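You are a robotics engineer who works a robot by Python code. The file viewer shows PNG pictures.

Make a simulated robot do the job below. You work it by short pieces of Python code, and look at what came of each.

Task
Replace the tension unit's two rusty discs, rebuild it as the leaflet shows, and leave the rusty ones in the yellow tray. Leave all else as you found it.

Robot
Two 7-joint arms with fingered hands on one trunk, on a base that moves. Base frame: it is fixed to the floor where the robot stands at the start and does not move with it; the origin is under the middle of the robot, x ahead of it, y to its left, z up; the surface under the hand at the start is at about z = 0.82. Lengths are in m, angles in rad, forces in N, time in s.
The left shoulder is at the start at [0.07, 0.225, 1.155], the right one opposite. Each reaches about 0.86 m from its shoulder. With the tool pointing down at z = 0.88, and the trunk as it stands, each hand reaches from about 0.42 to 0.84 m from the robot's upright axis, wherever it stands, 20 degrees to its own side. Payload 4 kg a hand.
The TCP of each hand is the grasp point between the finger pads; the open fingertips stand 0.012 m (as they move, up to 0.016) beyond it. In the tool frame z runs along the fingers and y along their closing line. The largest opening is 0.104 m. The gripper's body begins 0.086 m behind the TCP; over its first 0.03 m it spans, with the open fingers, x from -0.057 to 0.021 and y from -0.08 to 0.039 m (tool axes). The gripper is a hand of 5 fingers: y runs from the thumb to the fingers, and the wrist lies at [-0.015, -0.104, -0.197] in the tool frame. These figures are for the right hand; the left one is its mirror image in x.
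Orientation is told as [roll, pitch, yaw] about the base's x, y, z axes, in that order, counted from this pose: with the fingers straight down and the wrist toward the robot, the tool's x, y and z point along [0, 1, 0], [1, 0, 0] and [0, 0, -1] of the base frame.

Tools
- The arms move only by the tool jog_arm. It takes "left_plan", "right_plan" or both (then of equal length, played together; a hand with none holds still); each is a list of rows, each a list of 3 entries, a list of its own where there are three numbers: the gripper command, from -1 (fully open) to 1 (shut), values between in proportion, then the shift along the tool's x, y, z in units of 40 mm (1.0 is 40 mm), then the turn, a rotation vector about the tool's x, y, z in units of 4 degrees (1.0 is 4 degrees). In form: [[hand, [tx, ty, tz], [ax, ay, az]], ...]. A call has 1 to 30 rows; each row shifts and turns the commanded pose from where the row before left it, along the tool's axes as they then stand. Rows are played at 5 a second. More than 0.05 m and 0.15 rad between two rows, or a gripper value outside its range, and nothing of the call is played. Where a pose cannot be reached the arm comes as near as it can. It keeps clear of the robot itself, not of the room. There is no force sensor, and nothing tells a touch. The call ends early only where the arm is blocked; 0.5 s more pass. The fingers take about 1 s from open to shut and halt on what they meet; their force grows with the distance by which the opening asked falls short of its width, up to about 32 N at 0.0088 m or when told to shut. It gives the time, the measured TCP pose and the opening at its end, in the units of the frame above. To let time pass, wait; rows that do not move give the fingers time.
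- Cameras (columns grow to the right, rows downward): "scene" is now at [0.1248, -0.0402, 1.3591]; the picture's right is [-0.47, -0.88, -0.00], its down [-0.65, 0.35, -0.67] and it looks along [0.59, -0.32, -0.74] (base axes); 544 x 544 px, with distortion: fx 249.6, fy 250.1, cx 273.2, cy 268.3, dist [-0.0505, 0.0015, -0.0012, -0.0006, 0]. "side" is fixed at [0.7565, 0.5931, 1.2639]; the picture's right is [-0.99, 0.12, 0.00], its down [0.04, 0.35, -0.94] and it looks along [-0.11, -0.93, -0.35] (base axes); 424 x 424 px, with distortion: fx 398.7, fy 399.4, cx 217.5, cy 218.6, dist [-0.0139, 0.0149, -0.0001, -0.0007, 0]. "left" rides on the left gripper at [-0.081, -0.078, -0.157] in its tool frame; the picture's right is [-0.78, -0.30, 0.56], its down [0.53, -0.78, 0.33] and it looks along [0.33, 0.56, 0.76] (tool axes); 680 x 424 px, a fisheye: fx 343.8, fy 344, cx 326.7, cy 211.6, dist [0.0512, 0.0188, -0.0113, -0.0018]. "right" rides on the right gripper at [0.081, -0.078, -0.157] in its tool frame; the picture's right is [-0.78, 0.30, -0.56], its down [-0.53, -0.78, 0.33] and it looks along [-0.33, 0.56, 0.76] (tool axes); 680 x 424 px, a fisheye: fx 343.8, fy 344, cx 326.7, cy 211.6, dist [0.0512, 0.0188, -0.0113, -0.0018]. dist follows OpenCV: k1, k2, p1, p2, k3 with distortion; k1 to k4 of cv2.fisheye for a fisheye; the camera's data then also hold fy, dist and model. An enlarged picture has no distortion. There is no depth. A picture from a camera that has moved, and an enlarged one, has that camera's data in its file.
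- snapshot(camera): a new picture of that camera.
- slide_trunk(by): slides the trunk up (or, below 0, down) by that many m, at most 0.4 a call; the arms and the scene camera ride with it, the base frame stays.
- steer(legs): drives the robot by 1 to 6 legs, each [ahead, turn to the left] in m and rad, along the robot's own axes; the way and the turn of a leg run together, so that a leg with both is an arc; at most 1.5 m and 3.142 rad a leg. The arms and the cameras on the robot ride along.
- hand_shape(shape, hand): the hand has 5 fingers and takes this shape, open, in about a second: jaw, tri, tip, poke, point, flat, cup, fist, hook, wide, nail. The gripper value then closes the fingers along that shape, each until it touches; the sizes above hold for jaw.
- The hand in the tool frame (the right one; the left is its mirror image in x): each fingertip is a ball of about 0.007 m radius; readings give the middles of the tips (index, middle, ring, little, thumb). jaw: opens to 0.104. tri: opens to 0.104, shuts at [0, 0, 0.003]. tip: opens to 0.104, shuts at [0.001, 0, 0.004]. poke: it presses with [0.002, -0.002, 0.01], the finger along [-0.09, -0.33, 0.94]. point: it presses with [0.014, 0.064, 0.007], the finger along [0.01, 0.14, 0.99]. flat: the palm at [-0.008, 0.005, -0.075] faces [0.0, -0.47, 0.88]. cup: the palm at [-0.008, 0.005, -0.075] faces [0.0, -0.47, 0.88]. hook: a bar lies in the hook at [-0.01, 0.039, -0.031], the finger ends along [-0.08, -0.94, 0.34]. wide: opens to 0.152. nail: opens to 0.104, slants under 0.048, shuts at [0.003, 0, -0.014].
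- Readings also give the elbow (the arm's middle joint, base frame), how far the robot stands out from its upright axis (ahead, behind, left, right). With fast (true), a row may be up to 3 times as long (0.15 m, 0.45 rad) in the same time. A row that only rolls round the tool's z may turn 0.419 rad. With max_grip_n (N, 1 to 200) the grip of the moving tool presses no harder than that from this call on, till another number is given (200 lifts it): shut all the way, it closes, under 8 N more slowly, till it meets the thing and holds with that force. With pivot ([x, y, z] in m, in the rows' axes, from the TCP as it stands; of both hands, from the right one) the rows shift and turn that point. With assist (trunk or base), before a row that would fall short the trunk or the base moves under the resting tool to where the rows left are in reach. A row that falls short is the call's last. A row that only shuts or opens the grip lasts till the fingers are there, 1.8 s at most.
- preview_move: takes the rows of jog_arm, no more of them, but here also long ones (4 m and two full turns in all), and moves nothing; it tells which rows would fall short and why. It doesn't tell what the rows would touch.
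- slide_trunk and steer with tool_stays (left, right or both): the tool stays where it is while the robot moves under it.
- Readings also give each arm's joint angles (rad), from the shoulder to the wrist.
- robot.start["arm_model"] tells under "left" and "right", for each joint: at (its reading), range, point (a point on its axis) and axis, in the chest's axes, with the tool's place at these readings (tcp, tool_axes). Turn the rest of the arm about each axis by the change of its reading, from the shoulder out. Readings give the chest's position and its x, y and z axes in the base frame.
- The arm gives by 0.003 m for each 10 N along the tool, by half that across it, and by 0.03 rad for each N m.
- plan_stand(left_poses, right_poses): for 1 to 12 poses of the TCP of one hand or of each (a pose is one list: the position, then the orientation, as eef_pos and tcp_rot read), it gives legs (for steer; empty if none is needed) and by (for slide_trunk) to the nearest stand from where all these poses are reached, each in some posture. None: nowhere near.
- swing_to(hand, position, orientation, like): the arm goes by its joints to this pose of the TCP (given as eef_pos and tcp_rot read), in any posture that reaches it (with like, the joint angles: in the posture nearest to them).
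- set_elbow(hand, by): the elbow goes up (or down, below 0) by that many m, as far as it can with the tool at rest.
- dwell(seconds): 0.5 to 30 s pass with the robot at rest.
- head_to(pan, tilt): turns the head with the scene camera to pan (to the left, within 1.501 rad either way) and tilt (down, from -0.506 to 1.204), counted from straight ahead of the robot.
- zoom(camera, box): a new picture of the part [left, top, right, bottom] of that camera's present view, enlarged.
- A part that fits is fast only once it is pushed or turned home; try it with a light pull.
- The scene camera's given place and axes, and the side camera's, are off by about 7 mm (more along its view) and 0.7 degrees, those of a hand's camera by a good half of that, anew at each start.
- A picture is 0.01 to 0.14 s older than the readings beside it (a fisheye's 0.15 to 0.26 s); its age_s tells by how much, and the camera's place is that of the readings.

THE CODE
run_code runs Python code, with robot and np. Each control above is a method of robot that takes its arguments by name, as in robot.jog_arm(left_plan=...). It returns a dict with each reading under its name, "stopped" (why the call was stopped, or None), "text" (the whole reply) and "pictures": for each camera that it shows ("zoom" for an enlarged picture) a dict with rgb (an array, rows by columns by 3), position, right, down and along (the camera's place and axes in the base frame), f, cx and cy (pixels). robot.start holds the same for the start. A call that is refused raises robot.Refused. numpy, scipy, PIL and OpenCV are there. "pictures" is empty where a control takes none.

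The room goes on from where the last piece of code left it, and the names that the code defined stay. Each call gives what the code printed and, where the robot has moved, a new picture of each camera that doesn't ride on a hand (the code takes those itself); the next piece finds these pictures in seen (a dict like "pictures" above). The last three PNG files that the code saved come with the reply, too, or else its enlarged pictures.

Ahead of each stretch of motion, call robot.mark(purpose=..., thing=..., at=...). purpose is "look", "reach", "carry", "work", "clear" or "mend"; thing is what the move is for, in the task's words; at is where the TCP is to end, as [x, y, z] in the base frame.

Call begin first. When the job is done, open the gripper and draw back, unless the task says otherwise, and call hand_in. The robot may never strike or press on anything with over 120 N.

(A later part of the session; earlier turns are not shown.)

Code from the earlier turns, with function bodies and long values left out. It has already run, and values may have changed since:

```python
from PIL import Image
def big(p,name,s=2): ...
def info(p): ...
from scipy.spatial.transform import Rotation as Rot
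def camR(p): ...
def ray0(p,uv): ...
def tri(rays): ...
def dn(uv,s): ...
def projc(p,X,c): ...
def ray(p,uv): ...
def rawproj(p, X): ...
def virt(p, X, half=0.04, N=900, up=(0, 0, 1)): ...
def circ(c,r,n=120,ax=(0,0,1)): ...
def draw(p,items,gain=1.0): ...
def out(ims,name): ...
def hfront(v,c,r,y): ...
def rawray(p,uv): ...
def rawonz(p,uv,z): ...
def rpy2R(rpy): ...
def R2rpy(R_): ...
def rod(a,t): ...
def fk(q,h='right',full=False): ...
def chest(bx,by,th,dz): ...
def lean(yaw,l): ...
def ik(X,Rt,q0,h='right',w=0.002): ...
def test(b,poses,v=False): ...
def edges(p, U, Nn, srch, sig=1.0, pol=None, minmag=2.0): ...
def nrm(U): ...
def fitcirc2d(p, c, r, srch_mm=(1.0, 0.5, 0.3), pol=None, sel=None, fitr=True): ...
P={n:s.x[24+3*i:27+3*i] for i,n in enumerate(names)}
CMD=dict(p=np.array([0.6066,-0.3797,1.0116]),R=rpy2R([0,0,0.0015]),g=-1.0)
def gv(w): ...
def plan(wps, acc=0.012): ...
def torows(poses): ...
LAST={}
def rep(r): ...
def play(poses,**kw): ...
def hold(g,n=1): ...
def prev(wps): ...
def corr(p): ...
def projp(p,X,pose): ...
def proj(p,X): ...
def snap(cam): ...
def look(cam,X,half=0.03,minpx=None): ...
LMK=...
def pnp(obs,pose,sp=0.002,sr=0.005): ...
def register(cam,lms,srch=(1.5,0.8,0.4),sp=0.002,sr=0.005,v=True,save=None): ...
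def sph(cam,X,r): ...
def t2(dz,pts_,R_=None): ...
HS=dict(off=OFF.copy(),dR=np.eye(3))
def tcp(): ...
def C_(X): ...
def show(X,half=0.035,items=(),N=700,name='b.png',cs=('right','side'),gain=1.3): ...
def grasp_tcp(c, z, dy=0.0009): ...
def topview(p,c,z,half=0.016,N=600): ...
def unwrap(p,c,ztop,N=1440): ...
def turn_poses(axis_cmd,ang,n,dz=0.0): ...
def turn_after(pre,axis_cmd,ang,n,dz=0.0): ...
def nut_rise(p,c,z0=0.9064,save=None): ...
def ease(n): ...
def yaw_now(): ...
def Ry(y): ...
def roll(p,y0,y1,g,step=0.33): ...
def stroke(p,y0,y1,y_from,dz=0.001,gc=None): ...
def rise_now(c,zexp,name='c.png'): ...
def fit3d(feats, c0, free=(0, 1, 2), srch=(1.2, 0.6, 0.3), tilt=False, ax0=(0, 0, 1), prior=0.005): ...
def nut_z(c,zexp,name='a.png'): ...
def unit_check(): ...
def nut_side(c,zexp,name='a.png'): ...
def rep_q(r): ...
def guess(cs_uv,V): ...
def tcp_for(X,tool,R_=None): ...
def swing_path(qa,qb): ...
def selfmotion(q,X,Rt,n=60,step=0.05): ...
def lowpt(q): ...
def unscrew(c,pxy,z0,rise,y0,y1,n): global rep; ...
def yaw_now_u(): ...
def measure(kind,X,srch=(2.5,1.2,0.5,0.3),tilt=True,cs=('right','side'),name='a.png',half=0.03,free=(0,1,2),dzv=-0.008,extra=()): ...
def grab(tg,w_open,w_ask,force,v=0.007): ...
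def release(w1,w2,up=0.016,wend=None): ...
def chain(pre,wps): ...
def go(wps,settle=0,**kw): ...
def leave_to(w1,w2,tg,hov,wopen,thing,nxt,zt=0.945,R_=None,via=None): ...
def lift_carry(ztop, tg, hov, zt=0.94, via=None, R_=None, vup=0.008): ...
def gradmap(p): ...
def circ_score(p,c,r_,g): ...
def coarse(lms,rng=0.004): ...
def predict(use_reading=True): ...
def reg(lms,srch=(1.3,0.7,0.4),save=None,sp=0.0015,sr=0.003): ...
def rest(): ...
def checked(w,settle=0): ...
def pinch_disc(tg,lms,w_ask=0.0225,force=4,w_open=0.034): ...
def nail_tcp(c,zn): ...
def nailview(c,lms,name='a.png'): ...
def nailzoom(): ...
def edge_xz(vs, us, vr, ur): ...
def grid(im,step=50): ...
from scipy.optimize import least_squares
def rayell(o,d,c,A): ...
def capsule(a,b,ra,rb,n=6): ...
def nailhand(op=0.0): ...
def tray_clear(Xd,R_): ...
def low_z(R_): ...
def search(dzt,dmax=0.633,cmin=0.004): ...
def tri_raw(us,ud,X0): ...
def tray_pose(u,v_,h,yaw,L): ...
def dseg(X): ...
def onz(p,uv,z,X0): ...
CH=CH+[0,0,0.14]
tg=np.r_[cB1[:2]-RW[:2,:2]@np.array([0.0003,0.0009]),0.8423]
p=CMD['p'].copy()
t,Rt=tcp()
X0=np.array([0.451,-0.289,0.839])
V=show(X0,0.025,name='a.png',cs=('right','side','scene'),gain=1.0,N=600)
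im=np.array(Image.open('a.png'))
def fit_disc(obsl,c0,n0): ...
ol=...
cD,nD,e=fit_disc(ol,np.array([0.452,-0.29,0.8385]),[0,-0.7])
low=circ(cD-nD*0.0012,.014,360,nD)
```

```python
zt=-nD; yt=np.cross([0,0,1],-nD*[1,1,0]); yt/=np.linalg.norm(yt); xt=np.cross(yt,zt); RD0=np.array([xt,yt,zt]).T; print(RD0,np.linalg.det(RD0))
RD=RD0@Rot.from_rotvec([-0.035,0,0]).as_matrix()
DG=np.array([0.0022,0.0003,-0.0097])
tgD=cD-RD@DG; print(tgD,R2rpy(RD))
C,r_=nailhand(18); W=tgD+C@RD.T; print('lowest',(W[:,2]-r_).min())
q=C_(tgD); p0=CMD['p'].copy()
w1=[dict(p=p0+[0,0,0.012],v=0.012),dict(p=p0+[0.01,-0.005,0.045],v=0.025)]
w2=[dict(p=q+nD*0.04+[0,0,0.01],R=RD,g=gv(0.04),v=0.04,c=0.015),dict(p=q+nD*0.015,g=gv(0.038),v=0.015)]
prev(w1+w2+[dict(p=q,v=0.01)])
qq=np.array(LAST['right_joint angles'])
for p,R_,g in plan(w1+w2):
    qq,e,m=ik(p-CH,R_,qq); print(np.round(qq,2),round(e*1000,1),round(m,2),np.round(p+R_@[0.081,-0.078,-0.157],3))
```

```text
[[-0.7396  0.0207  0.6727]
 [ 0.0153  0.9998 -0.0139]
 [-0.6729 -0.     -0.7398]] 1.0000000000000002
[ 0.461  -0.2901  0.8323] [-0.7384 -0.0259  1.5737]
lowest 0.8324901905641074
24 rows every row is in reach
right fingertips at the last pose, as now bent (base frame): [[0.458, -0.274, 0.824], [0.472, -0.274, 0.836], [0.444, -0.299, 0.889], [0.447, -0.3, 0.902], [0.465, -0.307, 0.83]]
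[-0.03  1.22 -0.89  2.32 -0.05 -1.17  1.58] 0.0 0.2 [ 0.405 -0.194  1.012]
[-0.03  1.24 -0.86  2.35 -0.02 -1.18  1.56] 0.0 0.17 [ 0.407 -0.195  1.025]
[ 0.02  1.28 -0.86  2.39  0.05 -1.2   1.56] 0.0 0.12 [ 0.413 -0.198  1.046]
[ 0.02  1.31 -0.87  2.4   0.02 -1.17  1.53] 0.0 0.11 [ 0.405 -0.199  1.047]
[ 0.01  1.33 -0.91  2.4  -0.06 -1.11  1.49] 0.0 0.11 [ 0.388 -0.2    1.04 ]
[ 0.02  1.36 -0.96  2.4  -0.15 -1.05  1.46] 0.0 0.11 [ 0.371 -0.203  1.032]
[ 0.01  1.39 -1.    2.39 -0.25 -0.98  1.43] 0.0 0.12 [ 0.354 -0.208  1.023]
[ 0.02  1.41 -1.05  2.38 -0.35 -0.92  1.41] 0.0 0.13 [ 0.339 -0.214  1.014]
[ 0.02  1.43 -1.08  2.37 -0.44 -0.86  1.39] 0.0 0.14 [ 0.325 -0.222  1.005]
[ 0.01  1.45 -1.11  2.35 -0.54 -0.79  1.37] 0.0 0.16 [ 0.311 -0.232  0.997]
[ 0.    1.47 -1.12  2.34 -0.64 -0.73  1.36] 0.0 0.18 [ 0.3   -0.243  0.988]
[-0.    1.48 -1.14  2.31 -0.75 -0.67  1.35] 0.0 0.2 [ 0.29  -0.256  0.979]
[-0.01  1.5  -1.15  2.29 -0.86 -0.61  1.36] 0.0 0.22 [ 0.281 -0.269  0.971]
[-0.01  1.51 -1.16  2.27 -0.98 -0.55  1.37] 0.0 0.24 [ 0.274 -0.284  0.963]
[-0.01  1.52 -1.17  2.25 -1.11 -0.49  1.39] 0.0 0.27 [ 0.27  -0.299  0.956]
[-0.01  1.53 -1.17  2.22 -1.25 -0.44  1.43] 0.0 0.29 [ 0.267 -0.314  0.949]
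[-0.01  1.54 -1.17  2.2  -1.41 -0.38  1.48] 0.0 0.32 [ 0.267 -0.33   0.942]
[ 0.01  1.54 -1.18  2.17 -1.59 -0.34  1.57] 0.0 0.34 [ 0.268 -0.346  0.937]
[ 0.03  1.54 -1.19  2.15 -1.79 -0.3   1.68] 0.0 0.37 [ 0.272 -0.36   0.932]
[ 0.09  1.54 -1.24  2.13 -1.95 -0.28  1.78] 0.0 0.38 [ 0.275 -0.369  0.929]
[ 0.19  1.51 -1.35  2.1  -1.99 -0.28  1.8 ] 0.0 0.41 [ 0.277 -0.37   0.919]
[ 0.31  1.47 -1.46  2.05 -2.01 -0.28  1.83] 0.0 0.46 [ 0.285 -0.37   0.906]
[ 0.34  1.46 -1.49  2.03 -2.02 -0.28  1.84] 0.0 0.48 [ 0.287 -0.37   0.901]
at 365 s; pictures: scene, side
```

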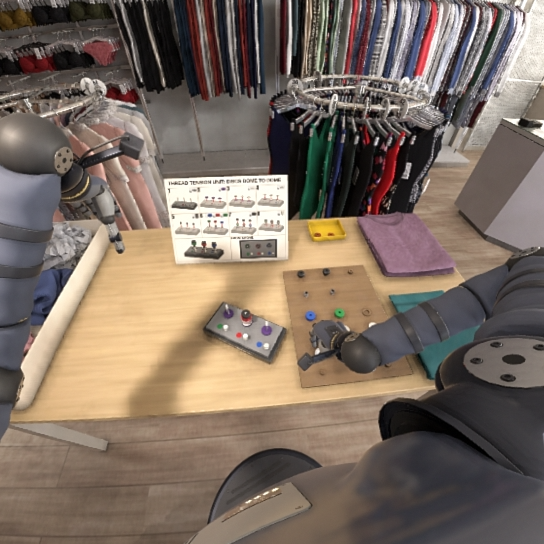

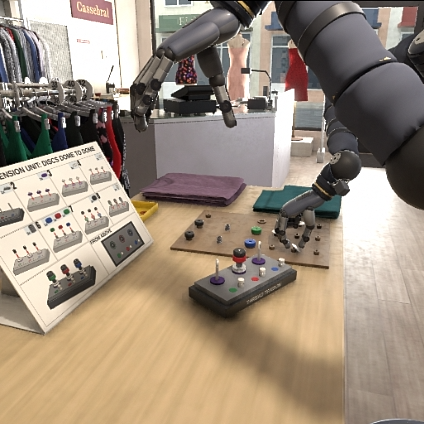

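```python
robot.mark(purpose='mend',thing='new disc',at=tgD.tolist())
p0=CMD['p'].copy()
go([dict(p=p0+[0,0,0.012],v=0.012),dict(p=p0+[0.004,-0.002,0.04],v=0.025)])
r=robot.hand_shape(shape='nail',hand='right'); LAST.clear(); LAST.update(r); CMD['g']=-1.0
p1=CMD['p'].copy(); pe=q+nD*0.04+[0,0,0.008]
Rm=CMD['R']@Rot.from_rotvec(0.35*Rot.from_matrix(CMD['R'].T@RD).as_rotvec()).as_matrix()
w2=[dict(p=p1+(pe-p1)*0.35,R=Rm,g=gv(0.042),v=0.04),dict(p=pe,R=RD,g=gv(0.04),v=0.04,c=0.008),dict(p=q+nD*0.014,g=gv(0.037),v=0.015)]
checked(w2)
predict(); snap('scene')
V=show(cD,0.04,name='a.png',cs=('right','side','scene'),gain=1.0,N=600,items=[circ(cD,.014,40,nD),circ(cD+nD*.0028,.0036,16,nD)])
big(snap('right'),'b.png',2)
```

```text
t 366.2 cmd [ 0.4641 -0.2935  0.8894] err mm [ 0.9 -1.8  2.6] rot [ 0.002 -0.    -0.002] open 0.0186 stopped None chest z 1.2948
  tips [[9.3, 16.2, 4.2], [-8.5, 16.9, 4.0], [0.4, -17.0, 2.4]] q [0.817, 1.353, -1.738, 2.407, 0.031, -1.201, 1.796]
   ["right joints allow a turn about the tool's z of: [1.396, -0.873]"]
t 371.9 cmd [ 0.4535 -0.2903  0.8411] err mm [-0.5 -1.  -0.1] rot [0.002 0.    0.   ] open 0.0373 stopped None chest z 1.2947
  tips [[1.7, 26.0, -14.7], [-9.5, -3.3, -47.5], [2.2, -26.8, -14.9]] q [0.782, 1.45, -1.963, 2.028, -1.93, -0.33, 1.778]
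   ["right joints allow a turn about the tool's z of: [5.061, -2.967]"]
at 372 s; pictures: scene, side, a.png, b.png
```

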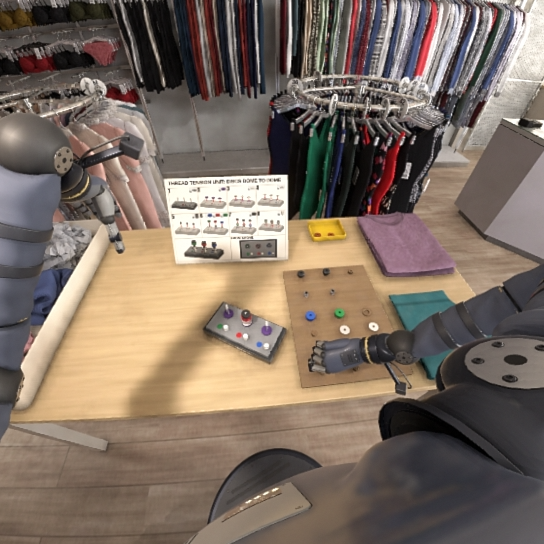

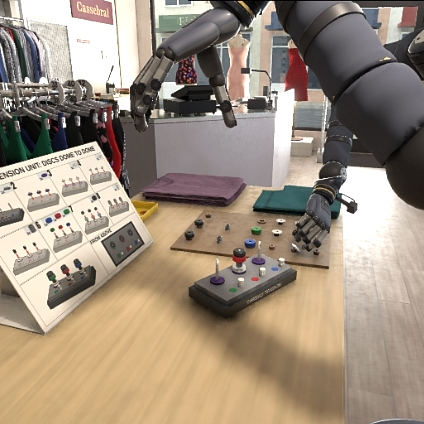

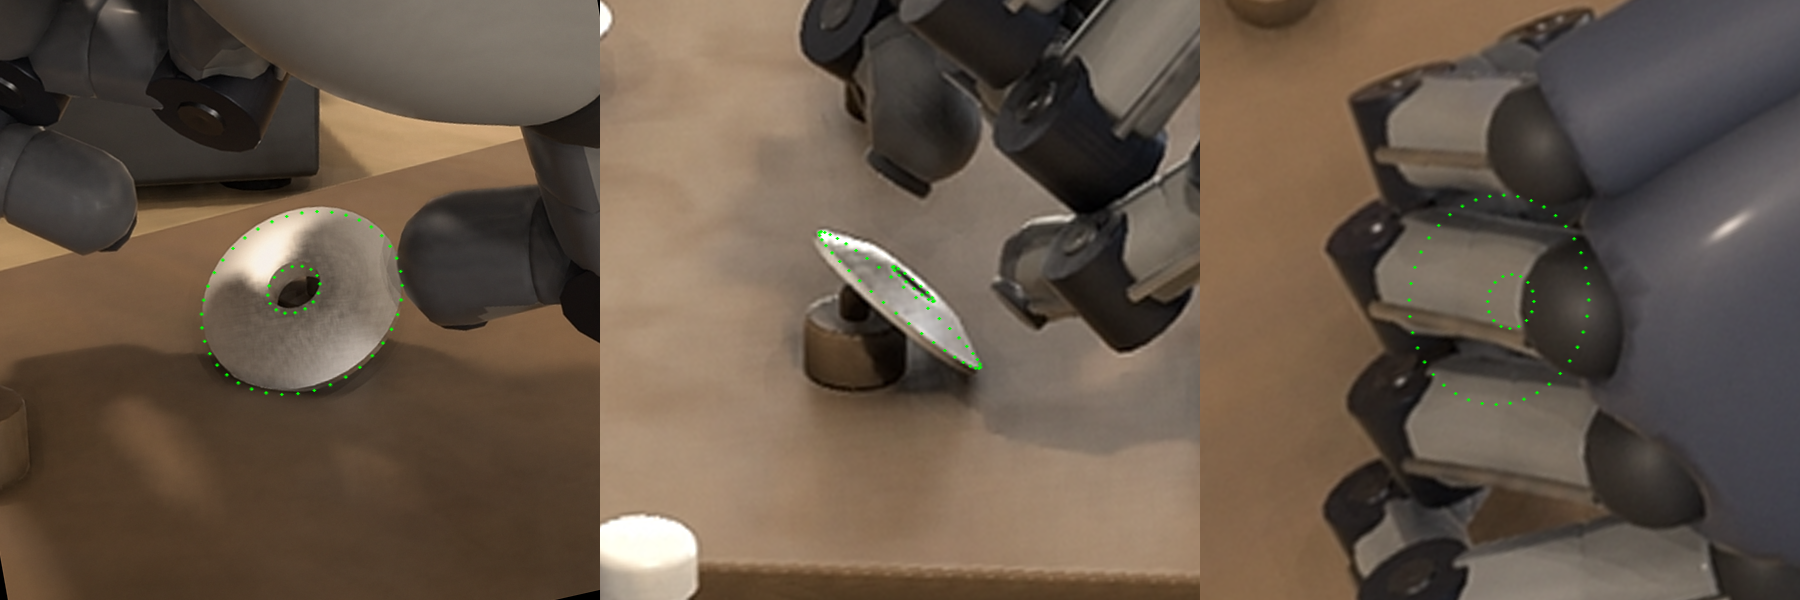

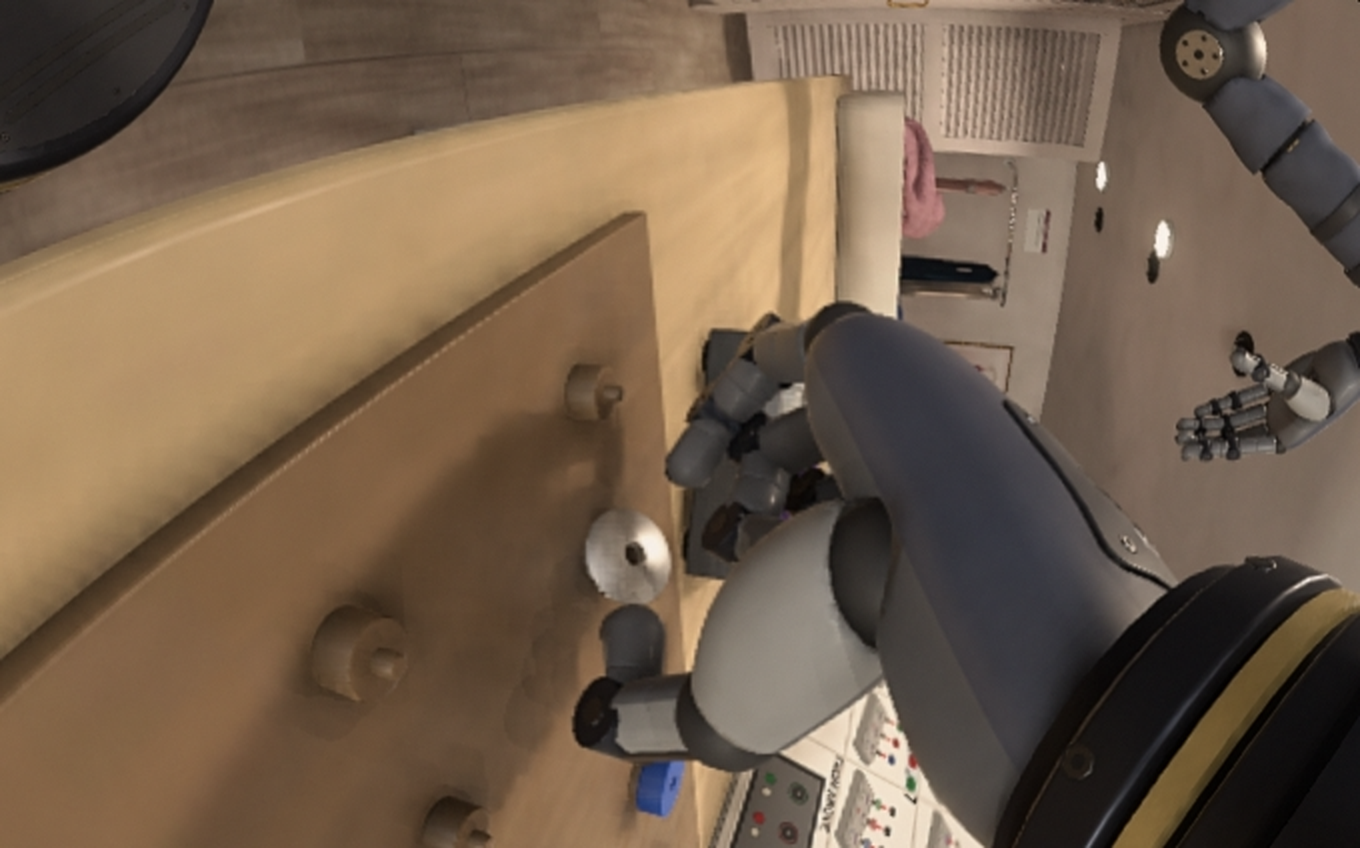

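```python
reg(['A1','A2','B2','A1p','A2p','B2p'],save='b.png')
def meas_tilted(c0,n0,name='a.png',cs=('right','side'),tilt=False):
    F=[];pics={}
    for c in cs:
        p=look(c,c0,0.03); pics[c]=p
        F+=[(p,0,.014,(-1,0.3),None),(p,.0028,.0036,(-1,1),None)]
    f=fit3d(F,c0,srch=(1.5,0.8,0.4,0.3),tilt=tilt,ax0=n0); t,Rt=tcp(); f['tool']=Rt.T@(f['c']-t)
    print(f['c'],np.round(f['ax'],3),'tool',np.round(f['tool']*1000,1),'axis in tool',np.round(Rt.T@f['ax'],3),f['q'])
    out([draw(virt(p,f['c'],0.035,640),[(i,(0,255,0)) for i in f['circs'][:2]],1.1) for p in pics.values()],name); return f
f=meas_tilted(cD,nD); t,Rt=tcp(); print(np.round(Rt.T@(cD-t)*1000,1))
```

```text
right shift mm [ 0.73  0.32 -0.18] rot mrad [-1.9  1.   0.8] {'A1': 0.06, 'A2': 0.02, 'A1p': 0.04, 'A2p': 0.03}
  true tcp [ 0.4512 -0.2903  0.8418] off [-2.27  0.01  0.69] dR mrad [-0.4  0.5  2.3] coarse [ 0.4 -0.2]
[ 0.453  -0.2897  0.8381] [-0.673  0.014  0.74 ] tool [1.2 0.4 3.9] axis in tool [ 0.     0.036 -0.999] ['51/52', '87/90', '15/34', '52/68']
[1.4 0.2 3.9]
at 372 s; pictures: b.png, a.png
```

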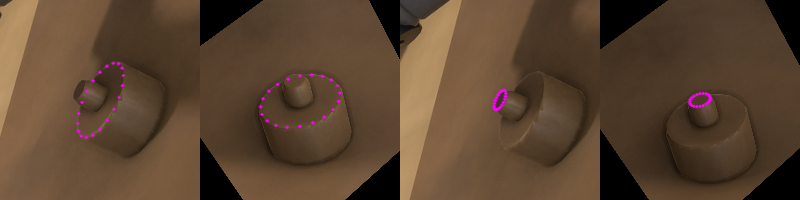

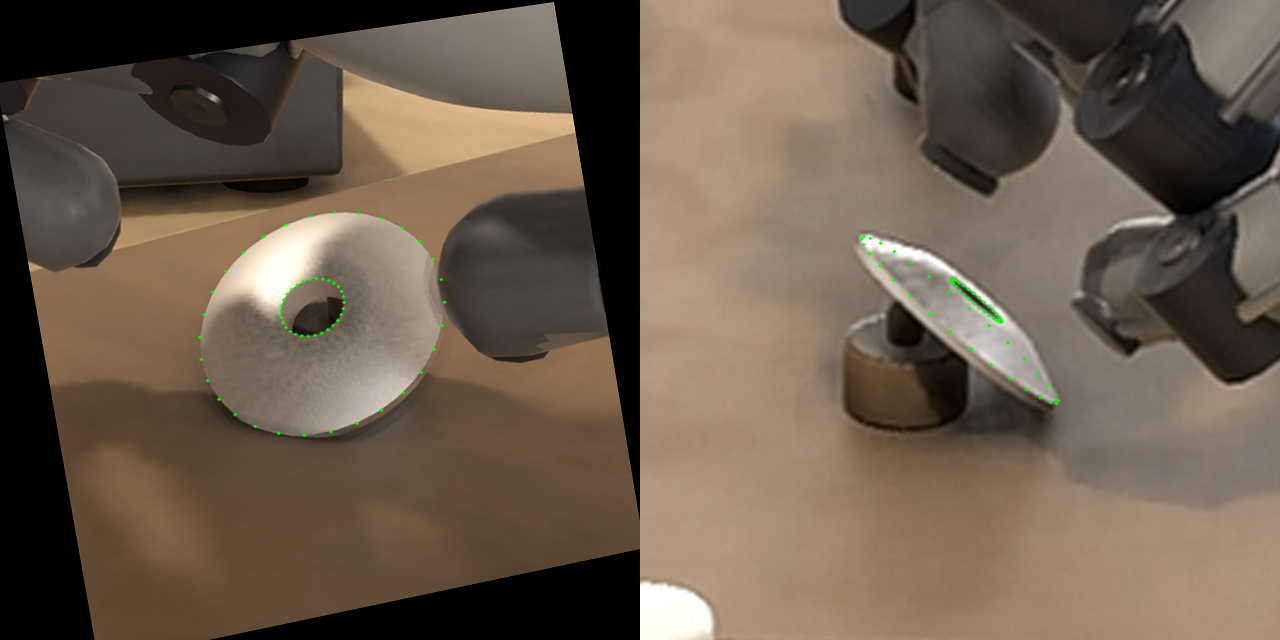

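```python
p=CMD['p']+Rt@(f['tool']-DG)
play(plan([dict(p=p,g=gv(0.033),v=0.005)])); rest()
reg(['A1','A2','A1p','A2p']); f=meas_tilted(cD,nD); print(np.round((f['tool']-DG)*1000,1))
```

```text
t 373.5 cmd [ 0.4634 -0.2899  0.8317] err mm [-0.8  0.9  0.1] rot [0.001 0.001 0.001] open 0.0337 stopped None chest z 1.2947
  tips [[2.6, 24.0, -14.1], [-8.7, -4.5, -47.0], [2.1, -25.6, -14.9]] q [0.784, 1.414, -1.957, 1.99, -1.929, -0.328, 1.796]
   ["right joints allow a turn about the tool's z of: [5.061, -3.142]"]
right shift mm [-0.73 -0.12  0.73] rot mrad [-0.6  0.9  0.8] {'A1': 0.11, 'A2': 0.04, 'A1p': 0.1, 'A2p': 0.04}
  true tcp [ 0.4613 -0.2892  0.8334] off [-2.12  0.67  1.68] dR mrad [0.9 0.4 2.3] coarse [-1.6  0.4]
[ 0.453  -0.2897  0.8381] [-0.673  0.014  0.74 ] tool [ 3.  -0.4 -9. ] axis in tool [ 0.     0.037 -0.999] ['51/51', '86/86', '8/31', '52/59']
[ 0.8 -0.7  0.7]
at 374 s; pictures: scene, side, a.png
```

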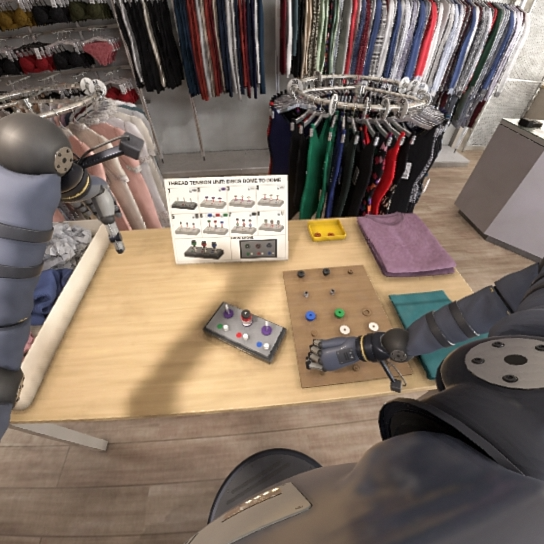

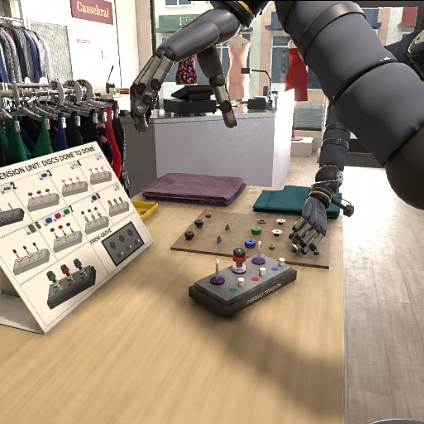

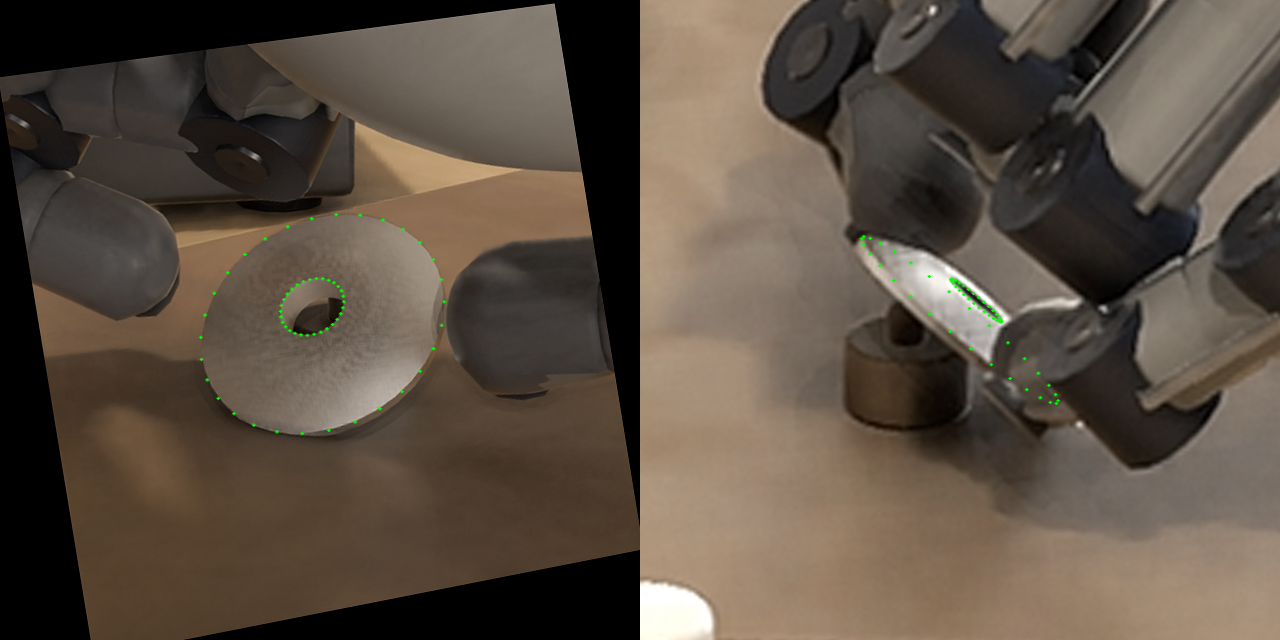

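```python
t,Rt=tcp(); p=CMD['p']+Rt@np.array([0.0004,-0.0006,0.0009])
play([(p,CMD['R'],CMD['g']),(p,CMD['R'],gv(0.026)),(p,CMD['R'],gv(0.013)),(p,CMD['R'],gv(0.013)),(p,CMD['R'],gv(0.013))],max_grip_n=5.5); rest()
reg(['A1','A2','A1p','A2p']); f=meas_tilted(cD,nD,name='b.png',tilt=True); print(LAST['right_opening'])
if 0.0165<LAST['right_opening']<0.026:
    checked([dict(p=p+nD*0.003+[0,0,0.004],v=0.003)])
    reg(['A1','A2','A1p','A2p']); t,Rt=tcp(); f=meas_tilted(t+Rt@f['tool'],f['ax'],tilt=True); print(LAST['right_opening'])
```

```text
t 376.2 cmd [ 0.4637 -0.2904  0.8308] err mm [-0.2 -0.3  1.7] rot [0.001 0.001 0.001] open 0.0193 stopped None chest z 1.2947
  tips [[3.1, 17.0, -14.2], [-8.4, -3.5, -55.5], [2.0, -19.0, -15.0]] q [0.787, 1.417, -1.957, 1.991, -1.936, -0.328, 1.803]
   ["right joints allow a turn about the tool's z of: [5.061, -3.142]"]
right shift mm [-1.28 -0.36  1.03] rot mrad [-1.1  0.6  1.1] {'A1': 0.07, 'A2': 0.04, 'A1p': 0.07, 'A2p': 0.05}
  true tcp [ 0.461  -0.2898  0.8341] off [-2.68  0.65  3.38] dR mrad [0.4 0.1 2.6] coarse [-1.  -0.6]
[ 0.4524 -0.2908  0.8382] [-0.63  -0.016  0.776] tool [ 3.6 -0.8 -8.8] axis in tool [-0.056  0.008 -0.998] ['33/39', '86/87', '13/37', '17/65']
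0.0193
t 377.6 cmd [ 0.4617 -0.2904  0.837 ] err mm [-0.7  0.8  0.9] rot [0.001 0.001 0.003] open 0.019 stopped None chest z 1.2947
  tips [[3.2, 17.1, -13.6], [-8.2, -3.0, -56.2], [2.0, -19.0, -15.0]] q [0.787, 1.431, -1.953, 2.011, -1.929, -0.319, 1.791]
   ["right joints allow a turn about the tool's z of: [5.061, -3.142]"]
right shift mm [ 0.78  0.18 -0.19] rot mrad [-2.1  0.7 -0. ] {'A1': 0.09, 'A2': 0.05, 'A1p': 0.07, 'A2p': 0.06}
  true tcp [ 0.4591 -0.2892  0.839 ] off [-2.59  1.15  2.07] dR mrad [-0.6  0.2  1.5] coarse [0.4 0. ]
[ 0.4501 -0.2906  0.8431] [-0.624 -0.028  0.781] tool [ 4.  -1.3 -9.1] axis in tool [-0.064 -0.006 -0.998] ['29/39', '86/89', '9/34', '33/67']
0.019
at 378 s; pictures: scene, side, b.png, a.png
```

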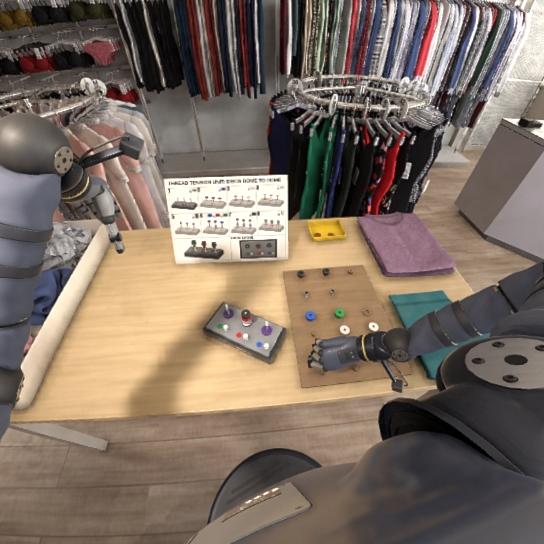

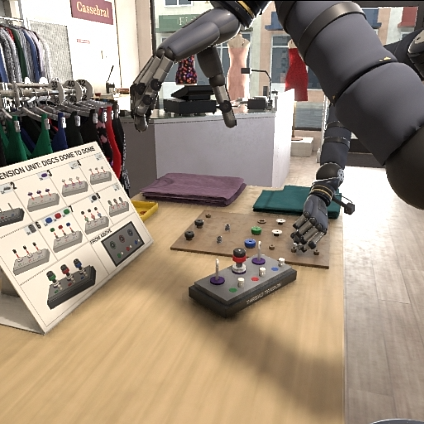

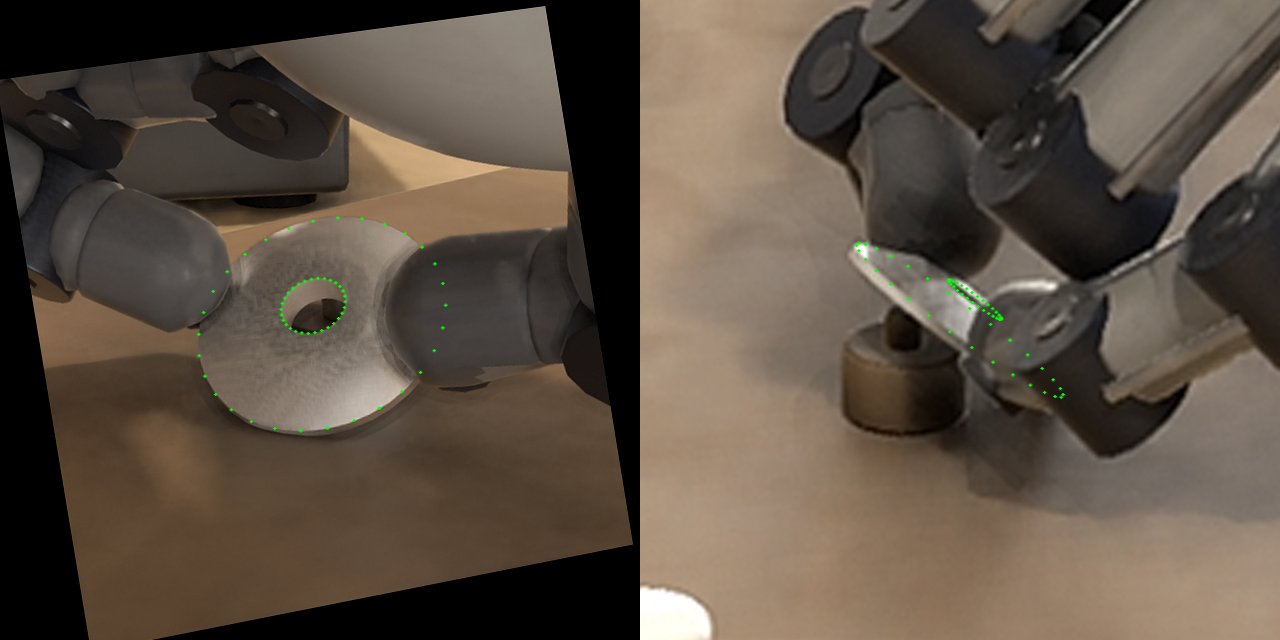

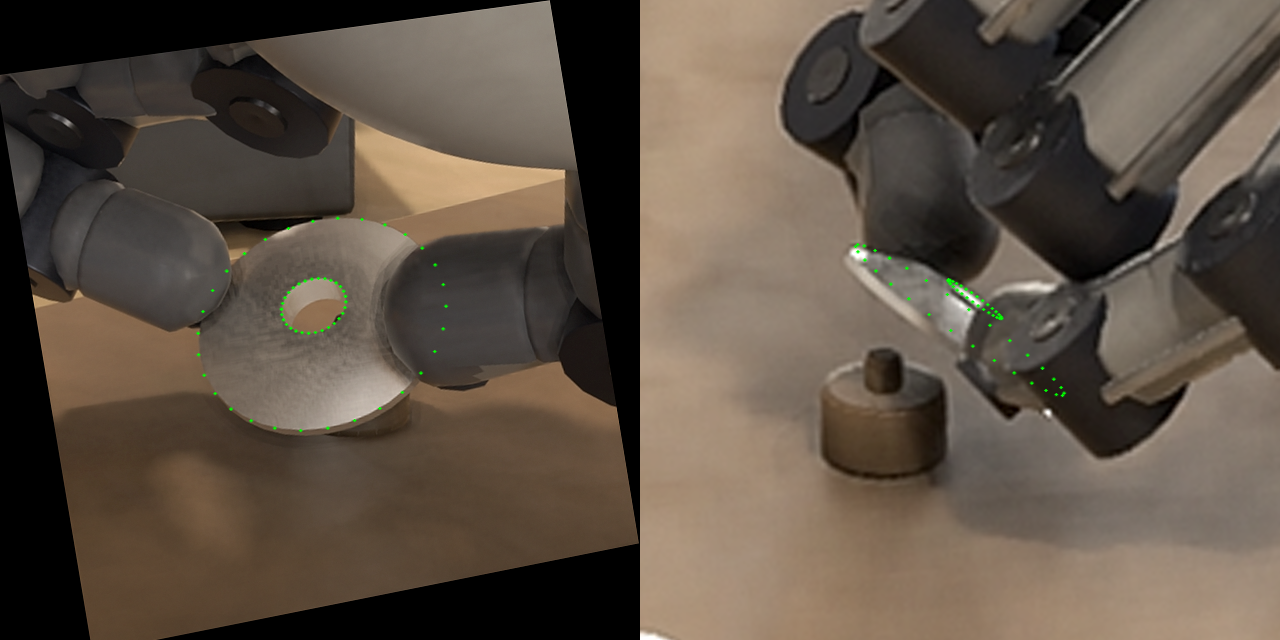

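```python
RP=Ry(-0.05)@Rot.from_rotvec([-0.015,0,0]).as_matrix()
DH=np.array([0.0036,-0.0006,-0.0087])
tgP=np.r_[P['B'][:2],0.9066+0.0012+0.0045]-RP@DH
robot.mark(purpose='carry',thing='new disc',at=(np.r_[P['B'][:2],0.863]-RP@DH).tolist())
q=tgP-np.array([-0.0022,0.0007,0.002]); p0=CMD['p'].copy()
def mixR(A,B,s): return A@Rot.from_rotvec(s*Rot.from_matrix(A.T@B).as_rotvec()).as_matrix()
w=[dict(p=p0+[0.003,0,0.016],R=mixR(CMD['R'],RP,0.06),v=0.015,c=0.01),dict(p=[0.51,-0.28,0.875],R=mixR(CMD['R'],RP,0.7),v=0.04,c=0.03),dict(p=q+[-0.006,-0.012,0.018],R=RP,v=0.04,c=0.012),dict(p=q+[0,0,0.008],v=0.012,c=0.004),dict(p=q,v=0.006)]
ps=plan(w,acc=0.009); print(len(ps))
obst=[(np.r_[P['B'][:2],z],0.003) for z in np.arange(0.86,0.905,0.004)]+[(np.r_[P['R'][:2],z],0.015) for z in (0.87,0.88,0.893)]+[(np.array([0.527,-0.165,z]),0.007) for z in (0.865,0.875)]
def clr(p,R_):
    C,r=nailhand(0); C=np.vstack([C,circ(DH,0.013,12,np.array([0,0,1.]))]); r=np.r_[r,np.full(12,0.0015)]; W=p+HS['off']+C@R_.T
    return min((np.linalg.norm(W-o,axis=1)-r-ro).min() for o,ro in obst),(W[:,2]-r).min()
print([(round(clr(p,R_)[0]*1000),round(clr(p,R_)[1],3)) for p,R_,g in ps])
pv=robot.preview_move(right_plan=torows(ps[:30]))['text']; print(pv[:100])
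```

```text
22
[(106, np.float64(0.835)), (104, np.float64(0.841)), (100, np.float64(0.847)), (96, np.float64(0.85)), (91, np.float64(0.853)), (84, np.float64(0.856)), (78, np.float64(0.859)), (73, np.float64(0.862)), (71, np.float64(0.865)), (71, np.float64(0.868)), (66, np.float64(0.871)), (61, np.float64(0.874)), (58, np.float64(0.878)), (51, np.float64(0.886)), (40, np.float64(0.898)), (30, np.float64(0.908)), (22, np.float64(0.917)), (19, np.float64(0.924)), (19, np.float64(0.924)), (17, np.float64(0.919)), (13, np.float64(0.913)), (11, np.float64(0.909))]
every row is in reach
right fingertips at the last pose, as now bent (base frame): [[0.59, -0.191, 0
at 378 s; pictures: scene, side
```

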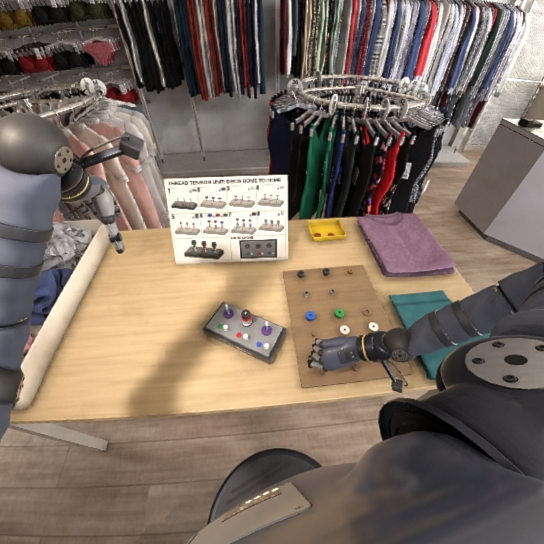

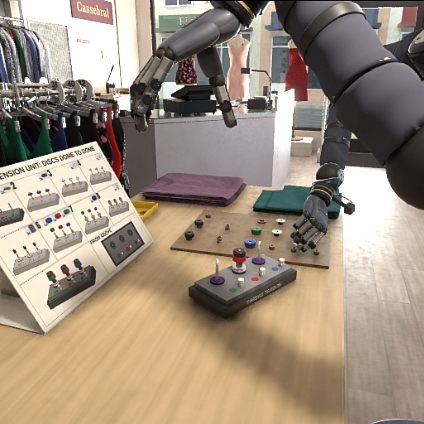

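```python
play(ps); rest()
LB_=['g','r','b','G','R']
reg(LB_); t,Rt=tcp()
f=measure('low',t+Rt@DH,tilt=True,name='a.png',half=0.03,dzv=-0.005,extra=[circ(P['B'],0.002,10)]); print('off post',np.round((f['c']-P['B'])*1000,2),LAST['right_opening'])
```

```text
t 383.0 cmd [ 0.5748 -0.1931  0.9016] err mm [0.9 0.  1.4] rot [-0.004 -0.004  0.004] open 0.0186 stopped None chest z 1.2956
  tips [[2.8, 17.6, -13.5], [-8.2, -3.0, -56.2], [2.1, -17.8, -15.5]] q [1.021, 0.963, -1.669, 2.178, 0.295, -1.244, 1.559]
   ["right joints allow a turn about the tool's z of: [1.571, -1.047]"]
right shift mm [-0.39  0.89  0.06] rot mrad [-3.1 -1.7 -1.2] {'g': 0.08, 'r': 0.03, 'b': 0.04, 'G': 0.1, 'R': 0.03}
  true tcp [ 0.5725 -0.192   0.9043] off [-2.36  1.14  2.64] dR mrad [-1.6 -2.2  0.3] coarse [ 0.6 -0.4]
low at [ 0.5719 -0.1889  0.9124] tilt deg [-0.2 -3.5] in tool mm [ 3.1 -0.6 -8.2] ['35/37', '85/89', '22/22', '15/34', '75/90', '24/33']
off post [-0.18 -0.08  5.87] 0.0186
at 383 s; pictures: scene, side, a.png
```

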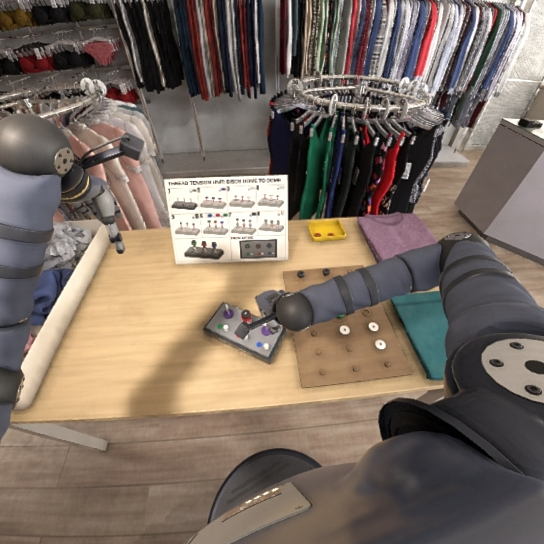

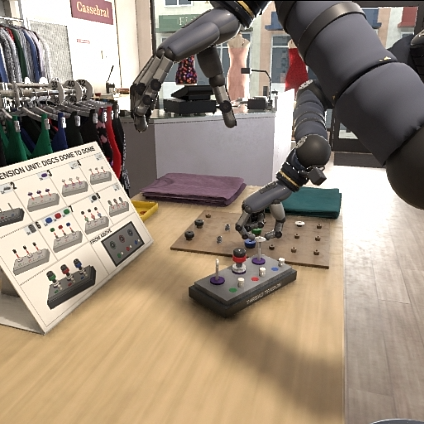

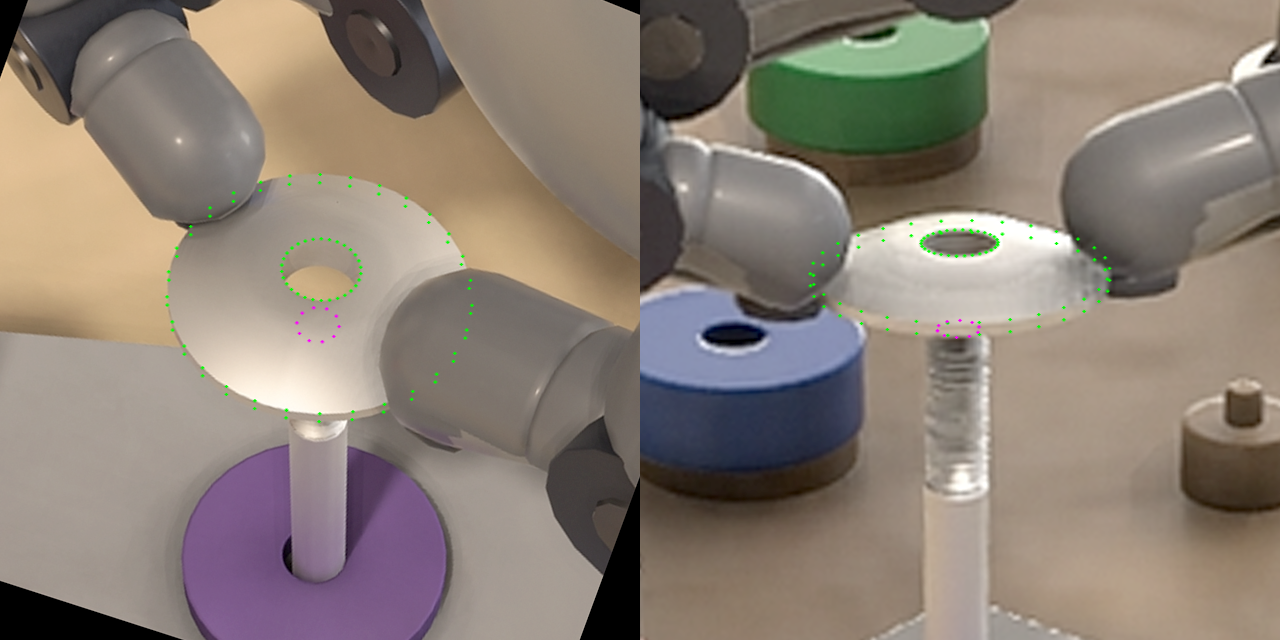

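```python
p0=CMD['p'].copy(); dz=0.8562-t[2]
checked([dict(p=p0+[0.0002,0.0001,-0.012],v=0.005),dict(p=p0+[0.0002,0.0002,dz+0.008],v=0.009),dict(p=p0+[0.0002,0.0002,dz],v=0.004)])
reg(LB_+['B']); t,Rt=tcp()
f=measure('low',t+Rt@np.array([0.0031,-0.0006,-0.0082]),tilt=True,name='b.png',half=0.03,dzv=0.0); print('off post',np.round((f['c']-np.r_[P['B'][:2],0.8618])*1000,2),LAST['right_opening'])
```

```text
t 385.5 cmd [ 0.575  -0.1929  0.8536] err mm [ 0.2 -1.5  1.3] rot [-0.004 -0.004  0.002] open 0.0186 stopped None chest z 1.2956
  tips [[2.8, 17.6, -13.5], [-8.2, -3.0, -56.2], [2.1, -17.8, -15.5]] q [0.925, 0.92, -1.686, 2.065, 0.187, -1.171, 1.599]
   ["right joints allow a turn about the tool's z of: [1.745, -1.047]"]
right shift mm [-0.39  0.93 -0.39] rot mrad [-4.7 -2.9 -1.8] {'g': 0.11, 'r': 0.05, 'b': 0.05, 'G': 0.12, 'R': 0.02, 'B': 0.03}
  true tcp [ 0.5722 -0.1922  0.8564] off [-2.87  0.72  2.81] dR mrad [-3.2 -3.4 -0.3] coarse [ 0.6 -1. ]
low at [ 0.5716 -0.189   0.8647] tilt deg [ 0.9 -3. ] in tool mm [ 3.2 -0.6 -8.3] ['31/34', '53/59', '25/25', '18/40', '40/87', '33/35']
off post [-0.52 -0.18  2.9 ] 0.0186
at 386 s; pictures: scene, side, b.png
```

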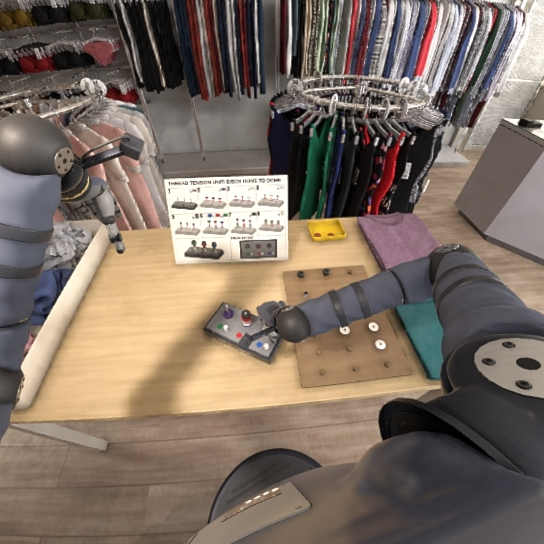

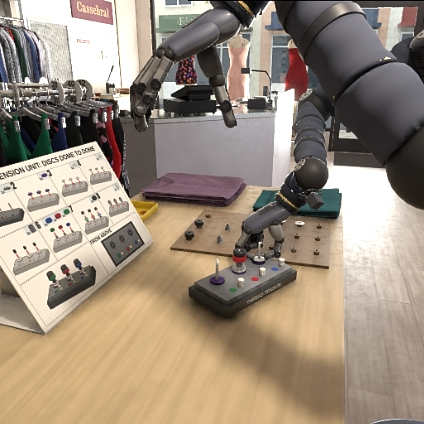

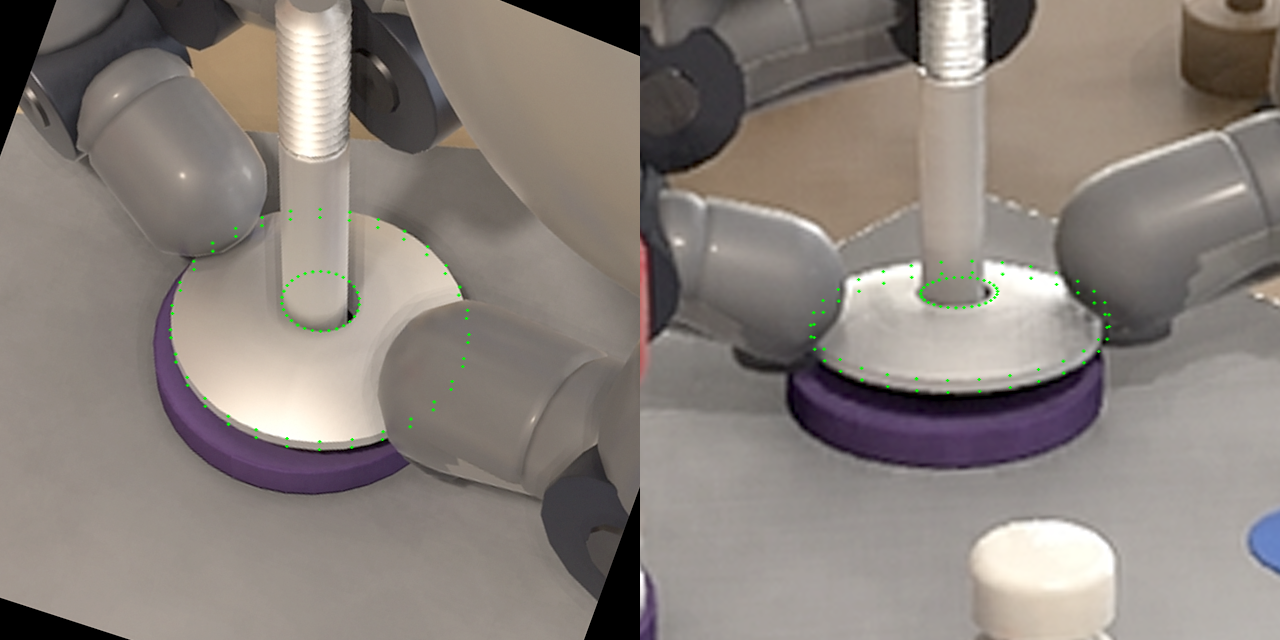

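```python
cB3=LMK['dB3'][0].copy()
RB3=Ry(0.3)@Rot.from_rotvec([-0.03,0,0]).as_matrix()
DG=np.array([0.0026,0.0002,-0.0096])
tg=cB3-RB3@DG
p0=CMD['p']+[0.0003,0,-0.0008]
robot.mark(purpose='clear',thing='new disc',at=(p0+[0,0,0.05]).tolist())
play([(p0,CMD['R'],gv(0.024)),(p0,CMD['R'],gv(0.033)),(p0,CMD['R'],gv(0.033))])
robot.mark(purpose='reach',thing='new disc',at=tg.tolist())
q=tg-np.array([-0.0022,0.0007,0.002])
w=[dict(p=p0+[0,0,0.012],v=0.012),dict(p=p0+[0,0,0.066],v=0.025,c=0.012),dict(p=[0.52,-0.33,0.91],v=0.045,c=0.06,R=Ry(0.1)),dict(p=np.r_[q[:2],0.875],R=RB3,g=gv(0.038),v=0.045,c=0.02),dict(p=q+[0,0,0.016],v=0.012)]
checked(w)
reg(['dB3','B2','A3','A2','B2p','A3p','A2p']); t,Rt=tcp()
f=measure('low',cB3,tilt=False,name='a.png',half=0.045,dzv=0.005); print(np.round((f['tool']-DG)*1000,1))
X=np.r_[P['B'][:2],0.863]; V=show(X,0.03,name='b.png',cs=('side',),gain=1.0,N=600)
```

```text
t 387.7 cmd [ 0.5753 -0.1929  0.8528] err mm [-0.  -1.6  2.1] rot [-0.004 -0.004  0.002] open 0.0333 stopped None chest z 1.2956
  tips [[1.9, 23.9, -14.6], [-8.4, -4.0, -48.2], [2.5, -24.8, -15.0]] q [0.925, 0.92, -1.686, 2.065, 0.187, -1.169, 1.599]
   ["right joints allow a turn about the tool's z of: [1.745, -1.047]"]
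t 391.3 cmd [ 0.3939 -0.4604  0.8421] err mm [1.3 0.5 1.1] rot [ 0.002 -0.     0.006] open 0.0364 stopped None chest z 1.2962
  tips [[2.2, 25.3, -14.4], [-8.4, -4.0, -48.2], [2.4, -26.8, -15.2]] q [1.51, 1.874, -2.494, 1.941, -0.248, 0.01, 1.333]
   ["right joints allow a turn about the tool's z of: [2.269, -4.538]"]
right shift mm [0.09 0.57 1.27] rot mrad [-2.9  4.4 -3. ] {'dB3': 0.09, 'B2': 0.07, 'A2': 0.07, 'B2p': 0.02, 'A3p': 0.09, 'A2p': 0.05}
  true tcp [ 0.3921 -0.4591  0.8454] off [-1.78  1.35  3.32] dR mrad [-1.4  3.9 -1.5] coarse [-0.6 -0.8]
low at [ 0.3909 -0.4572  0.8378] tilt deg [0. 0.] in tool mm [ 2.2 -0.8  7.6] ['46/47', '83/84', '29/32', '37/48', '66/90', '2/18']
[-0.4 -1.  17.2]
at 392 s; pictures: scene, side, a.png, b.png
```

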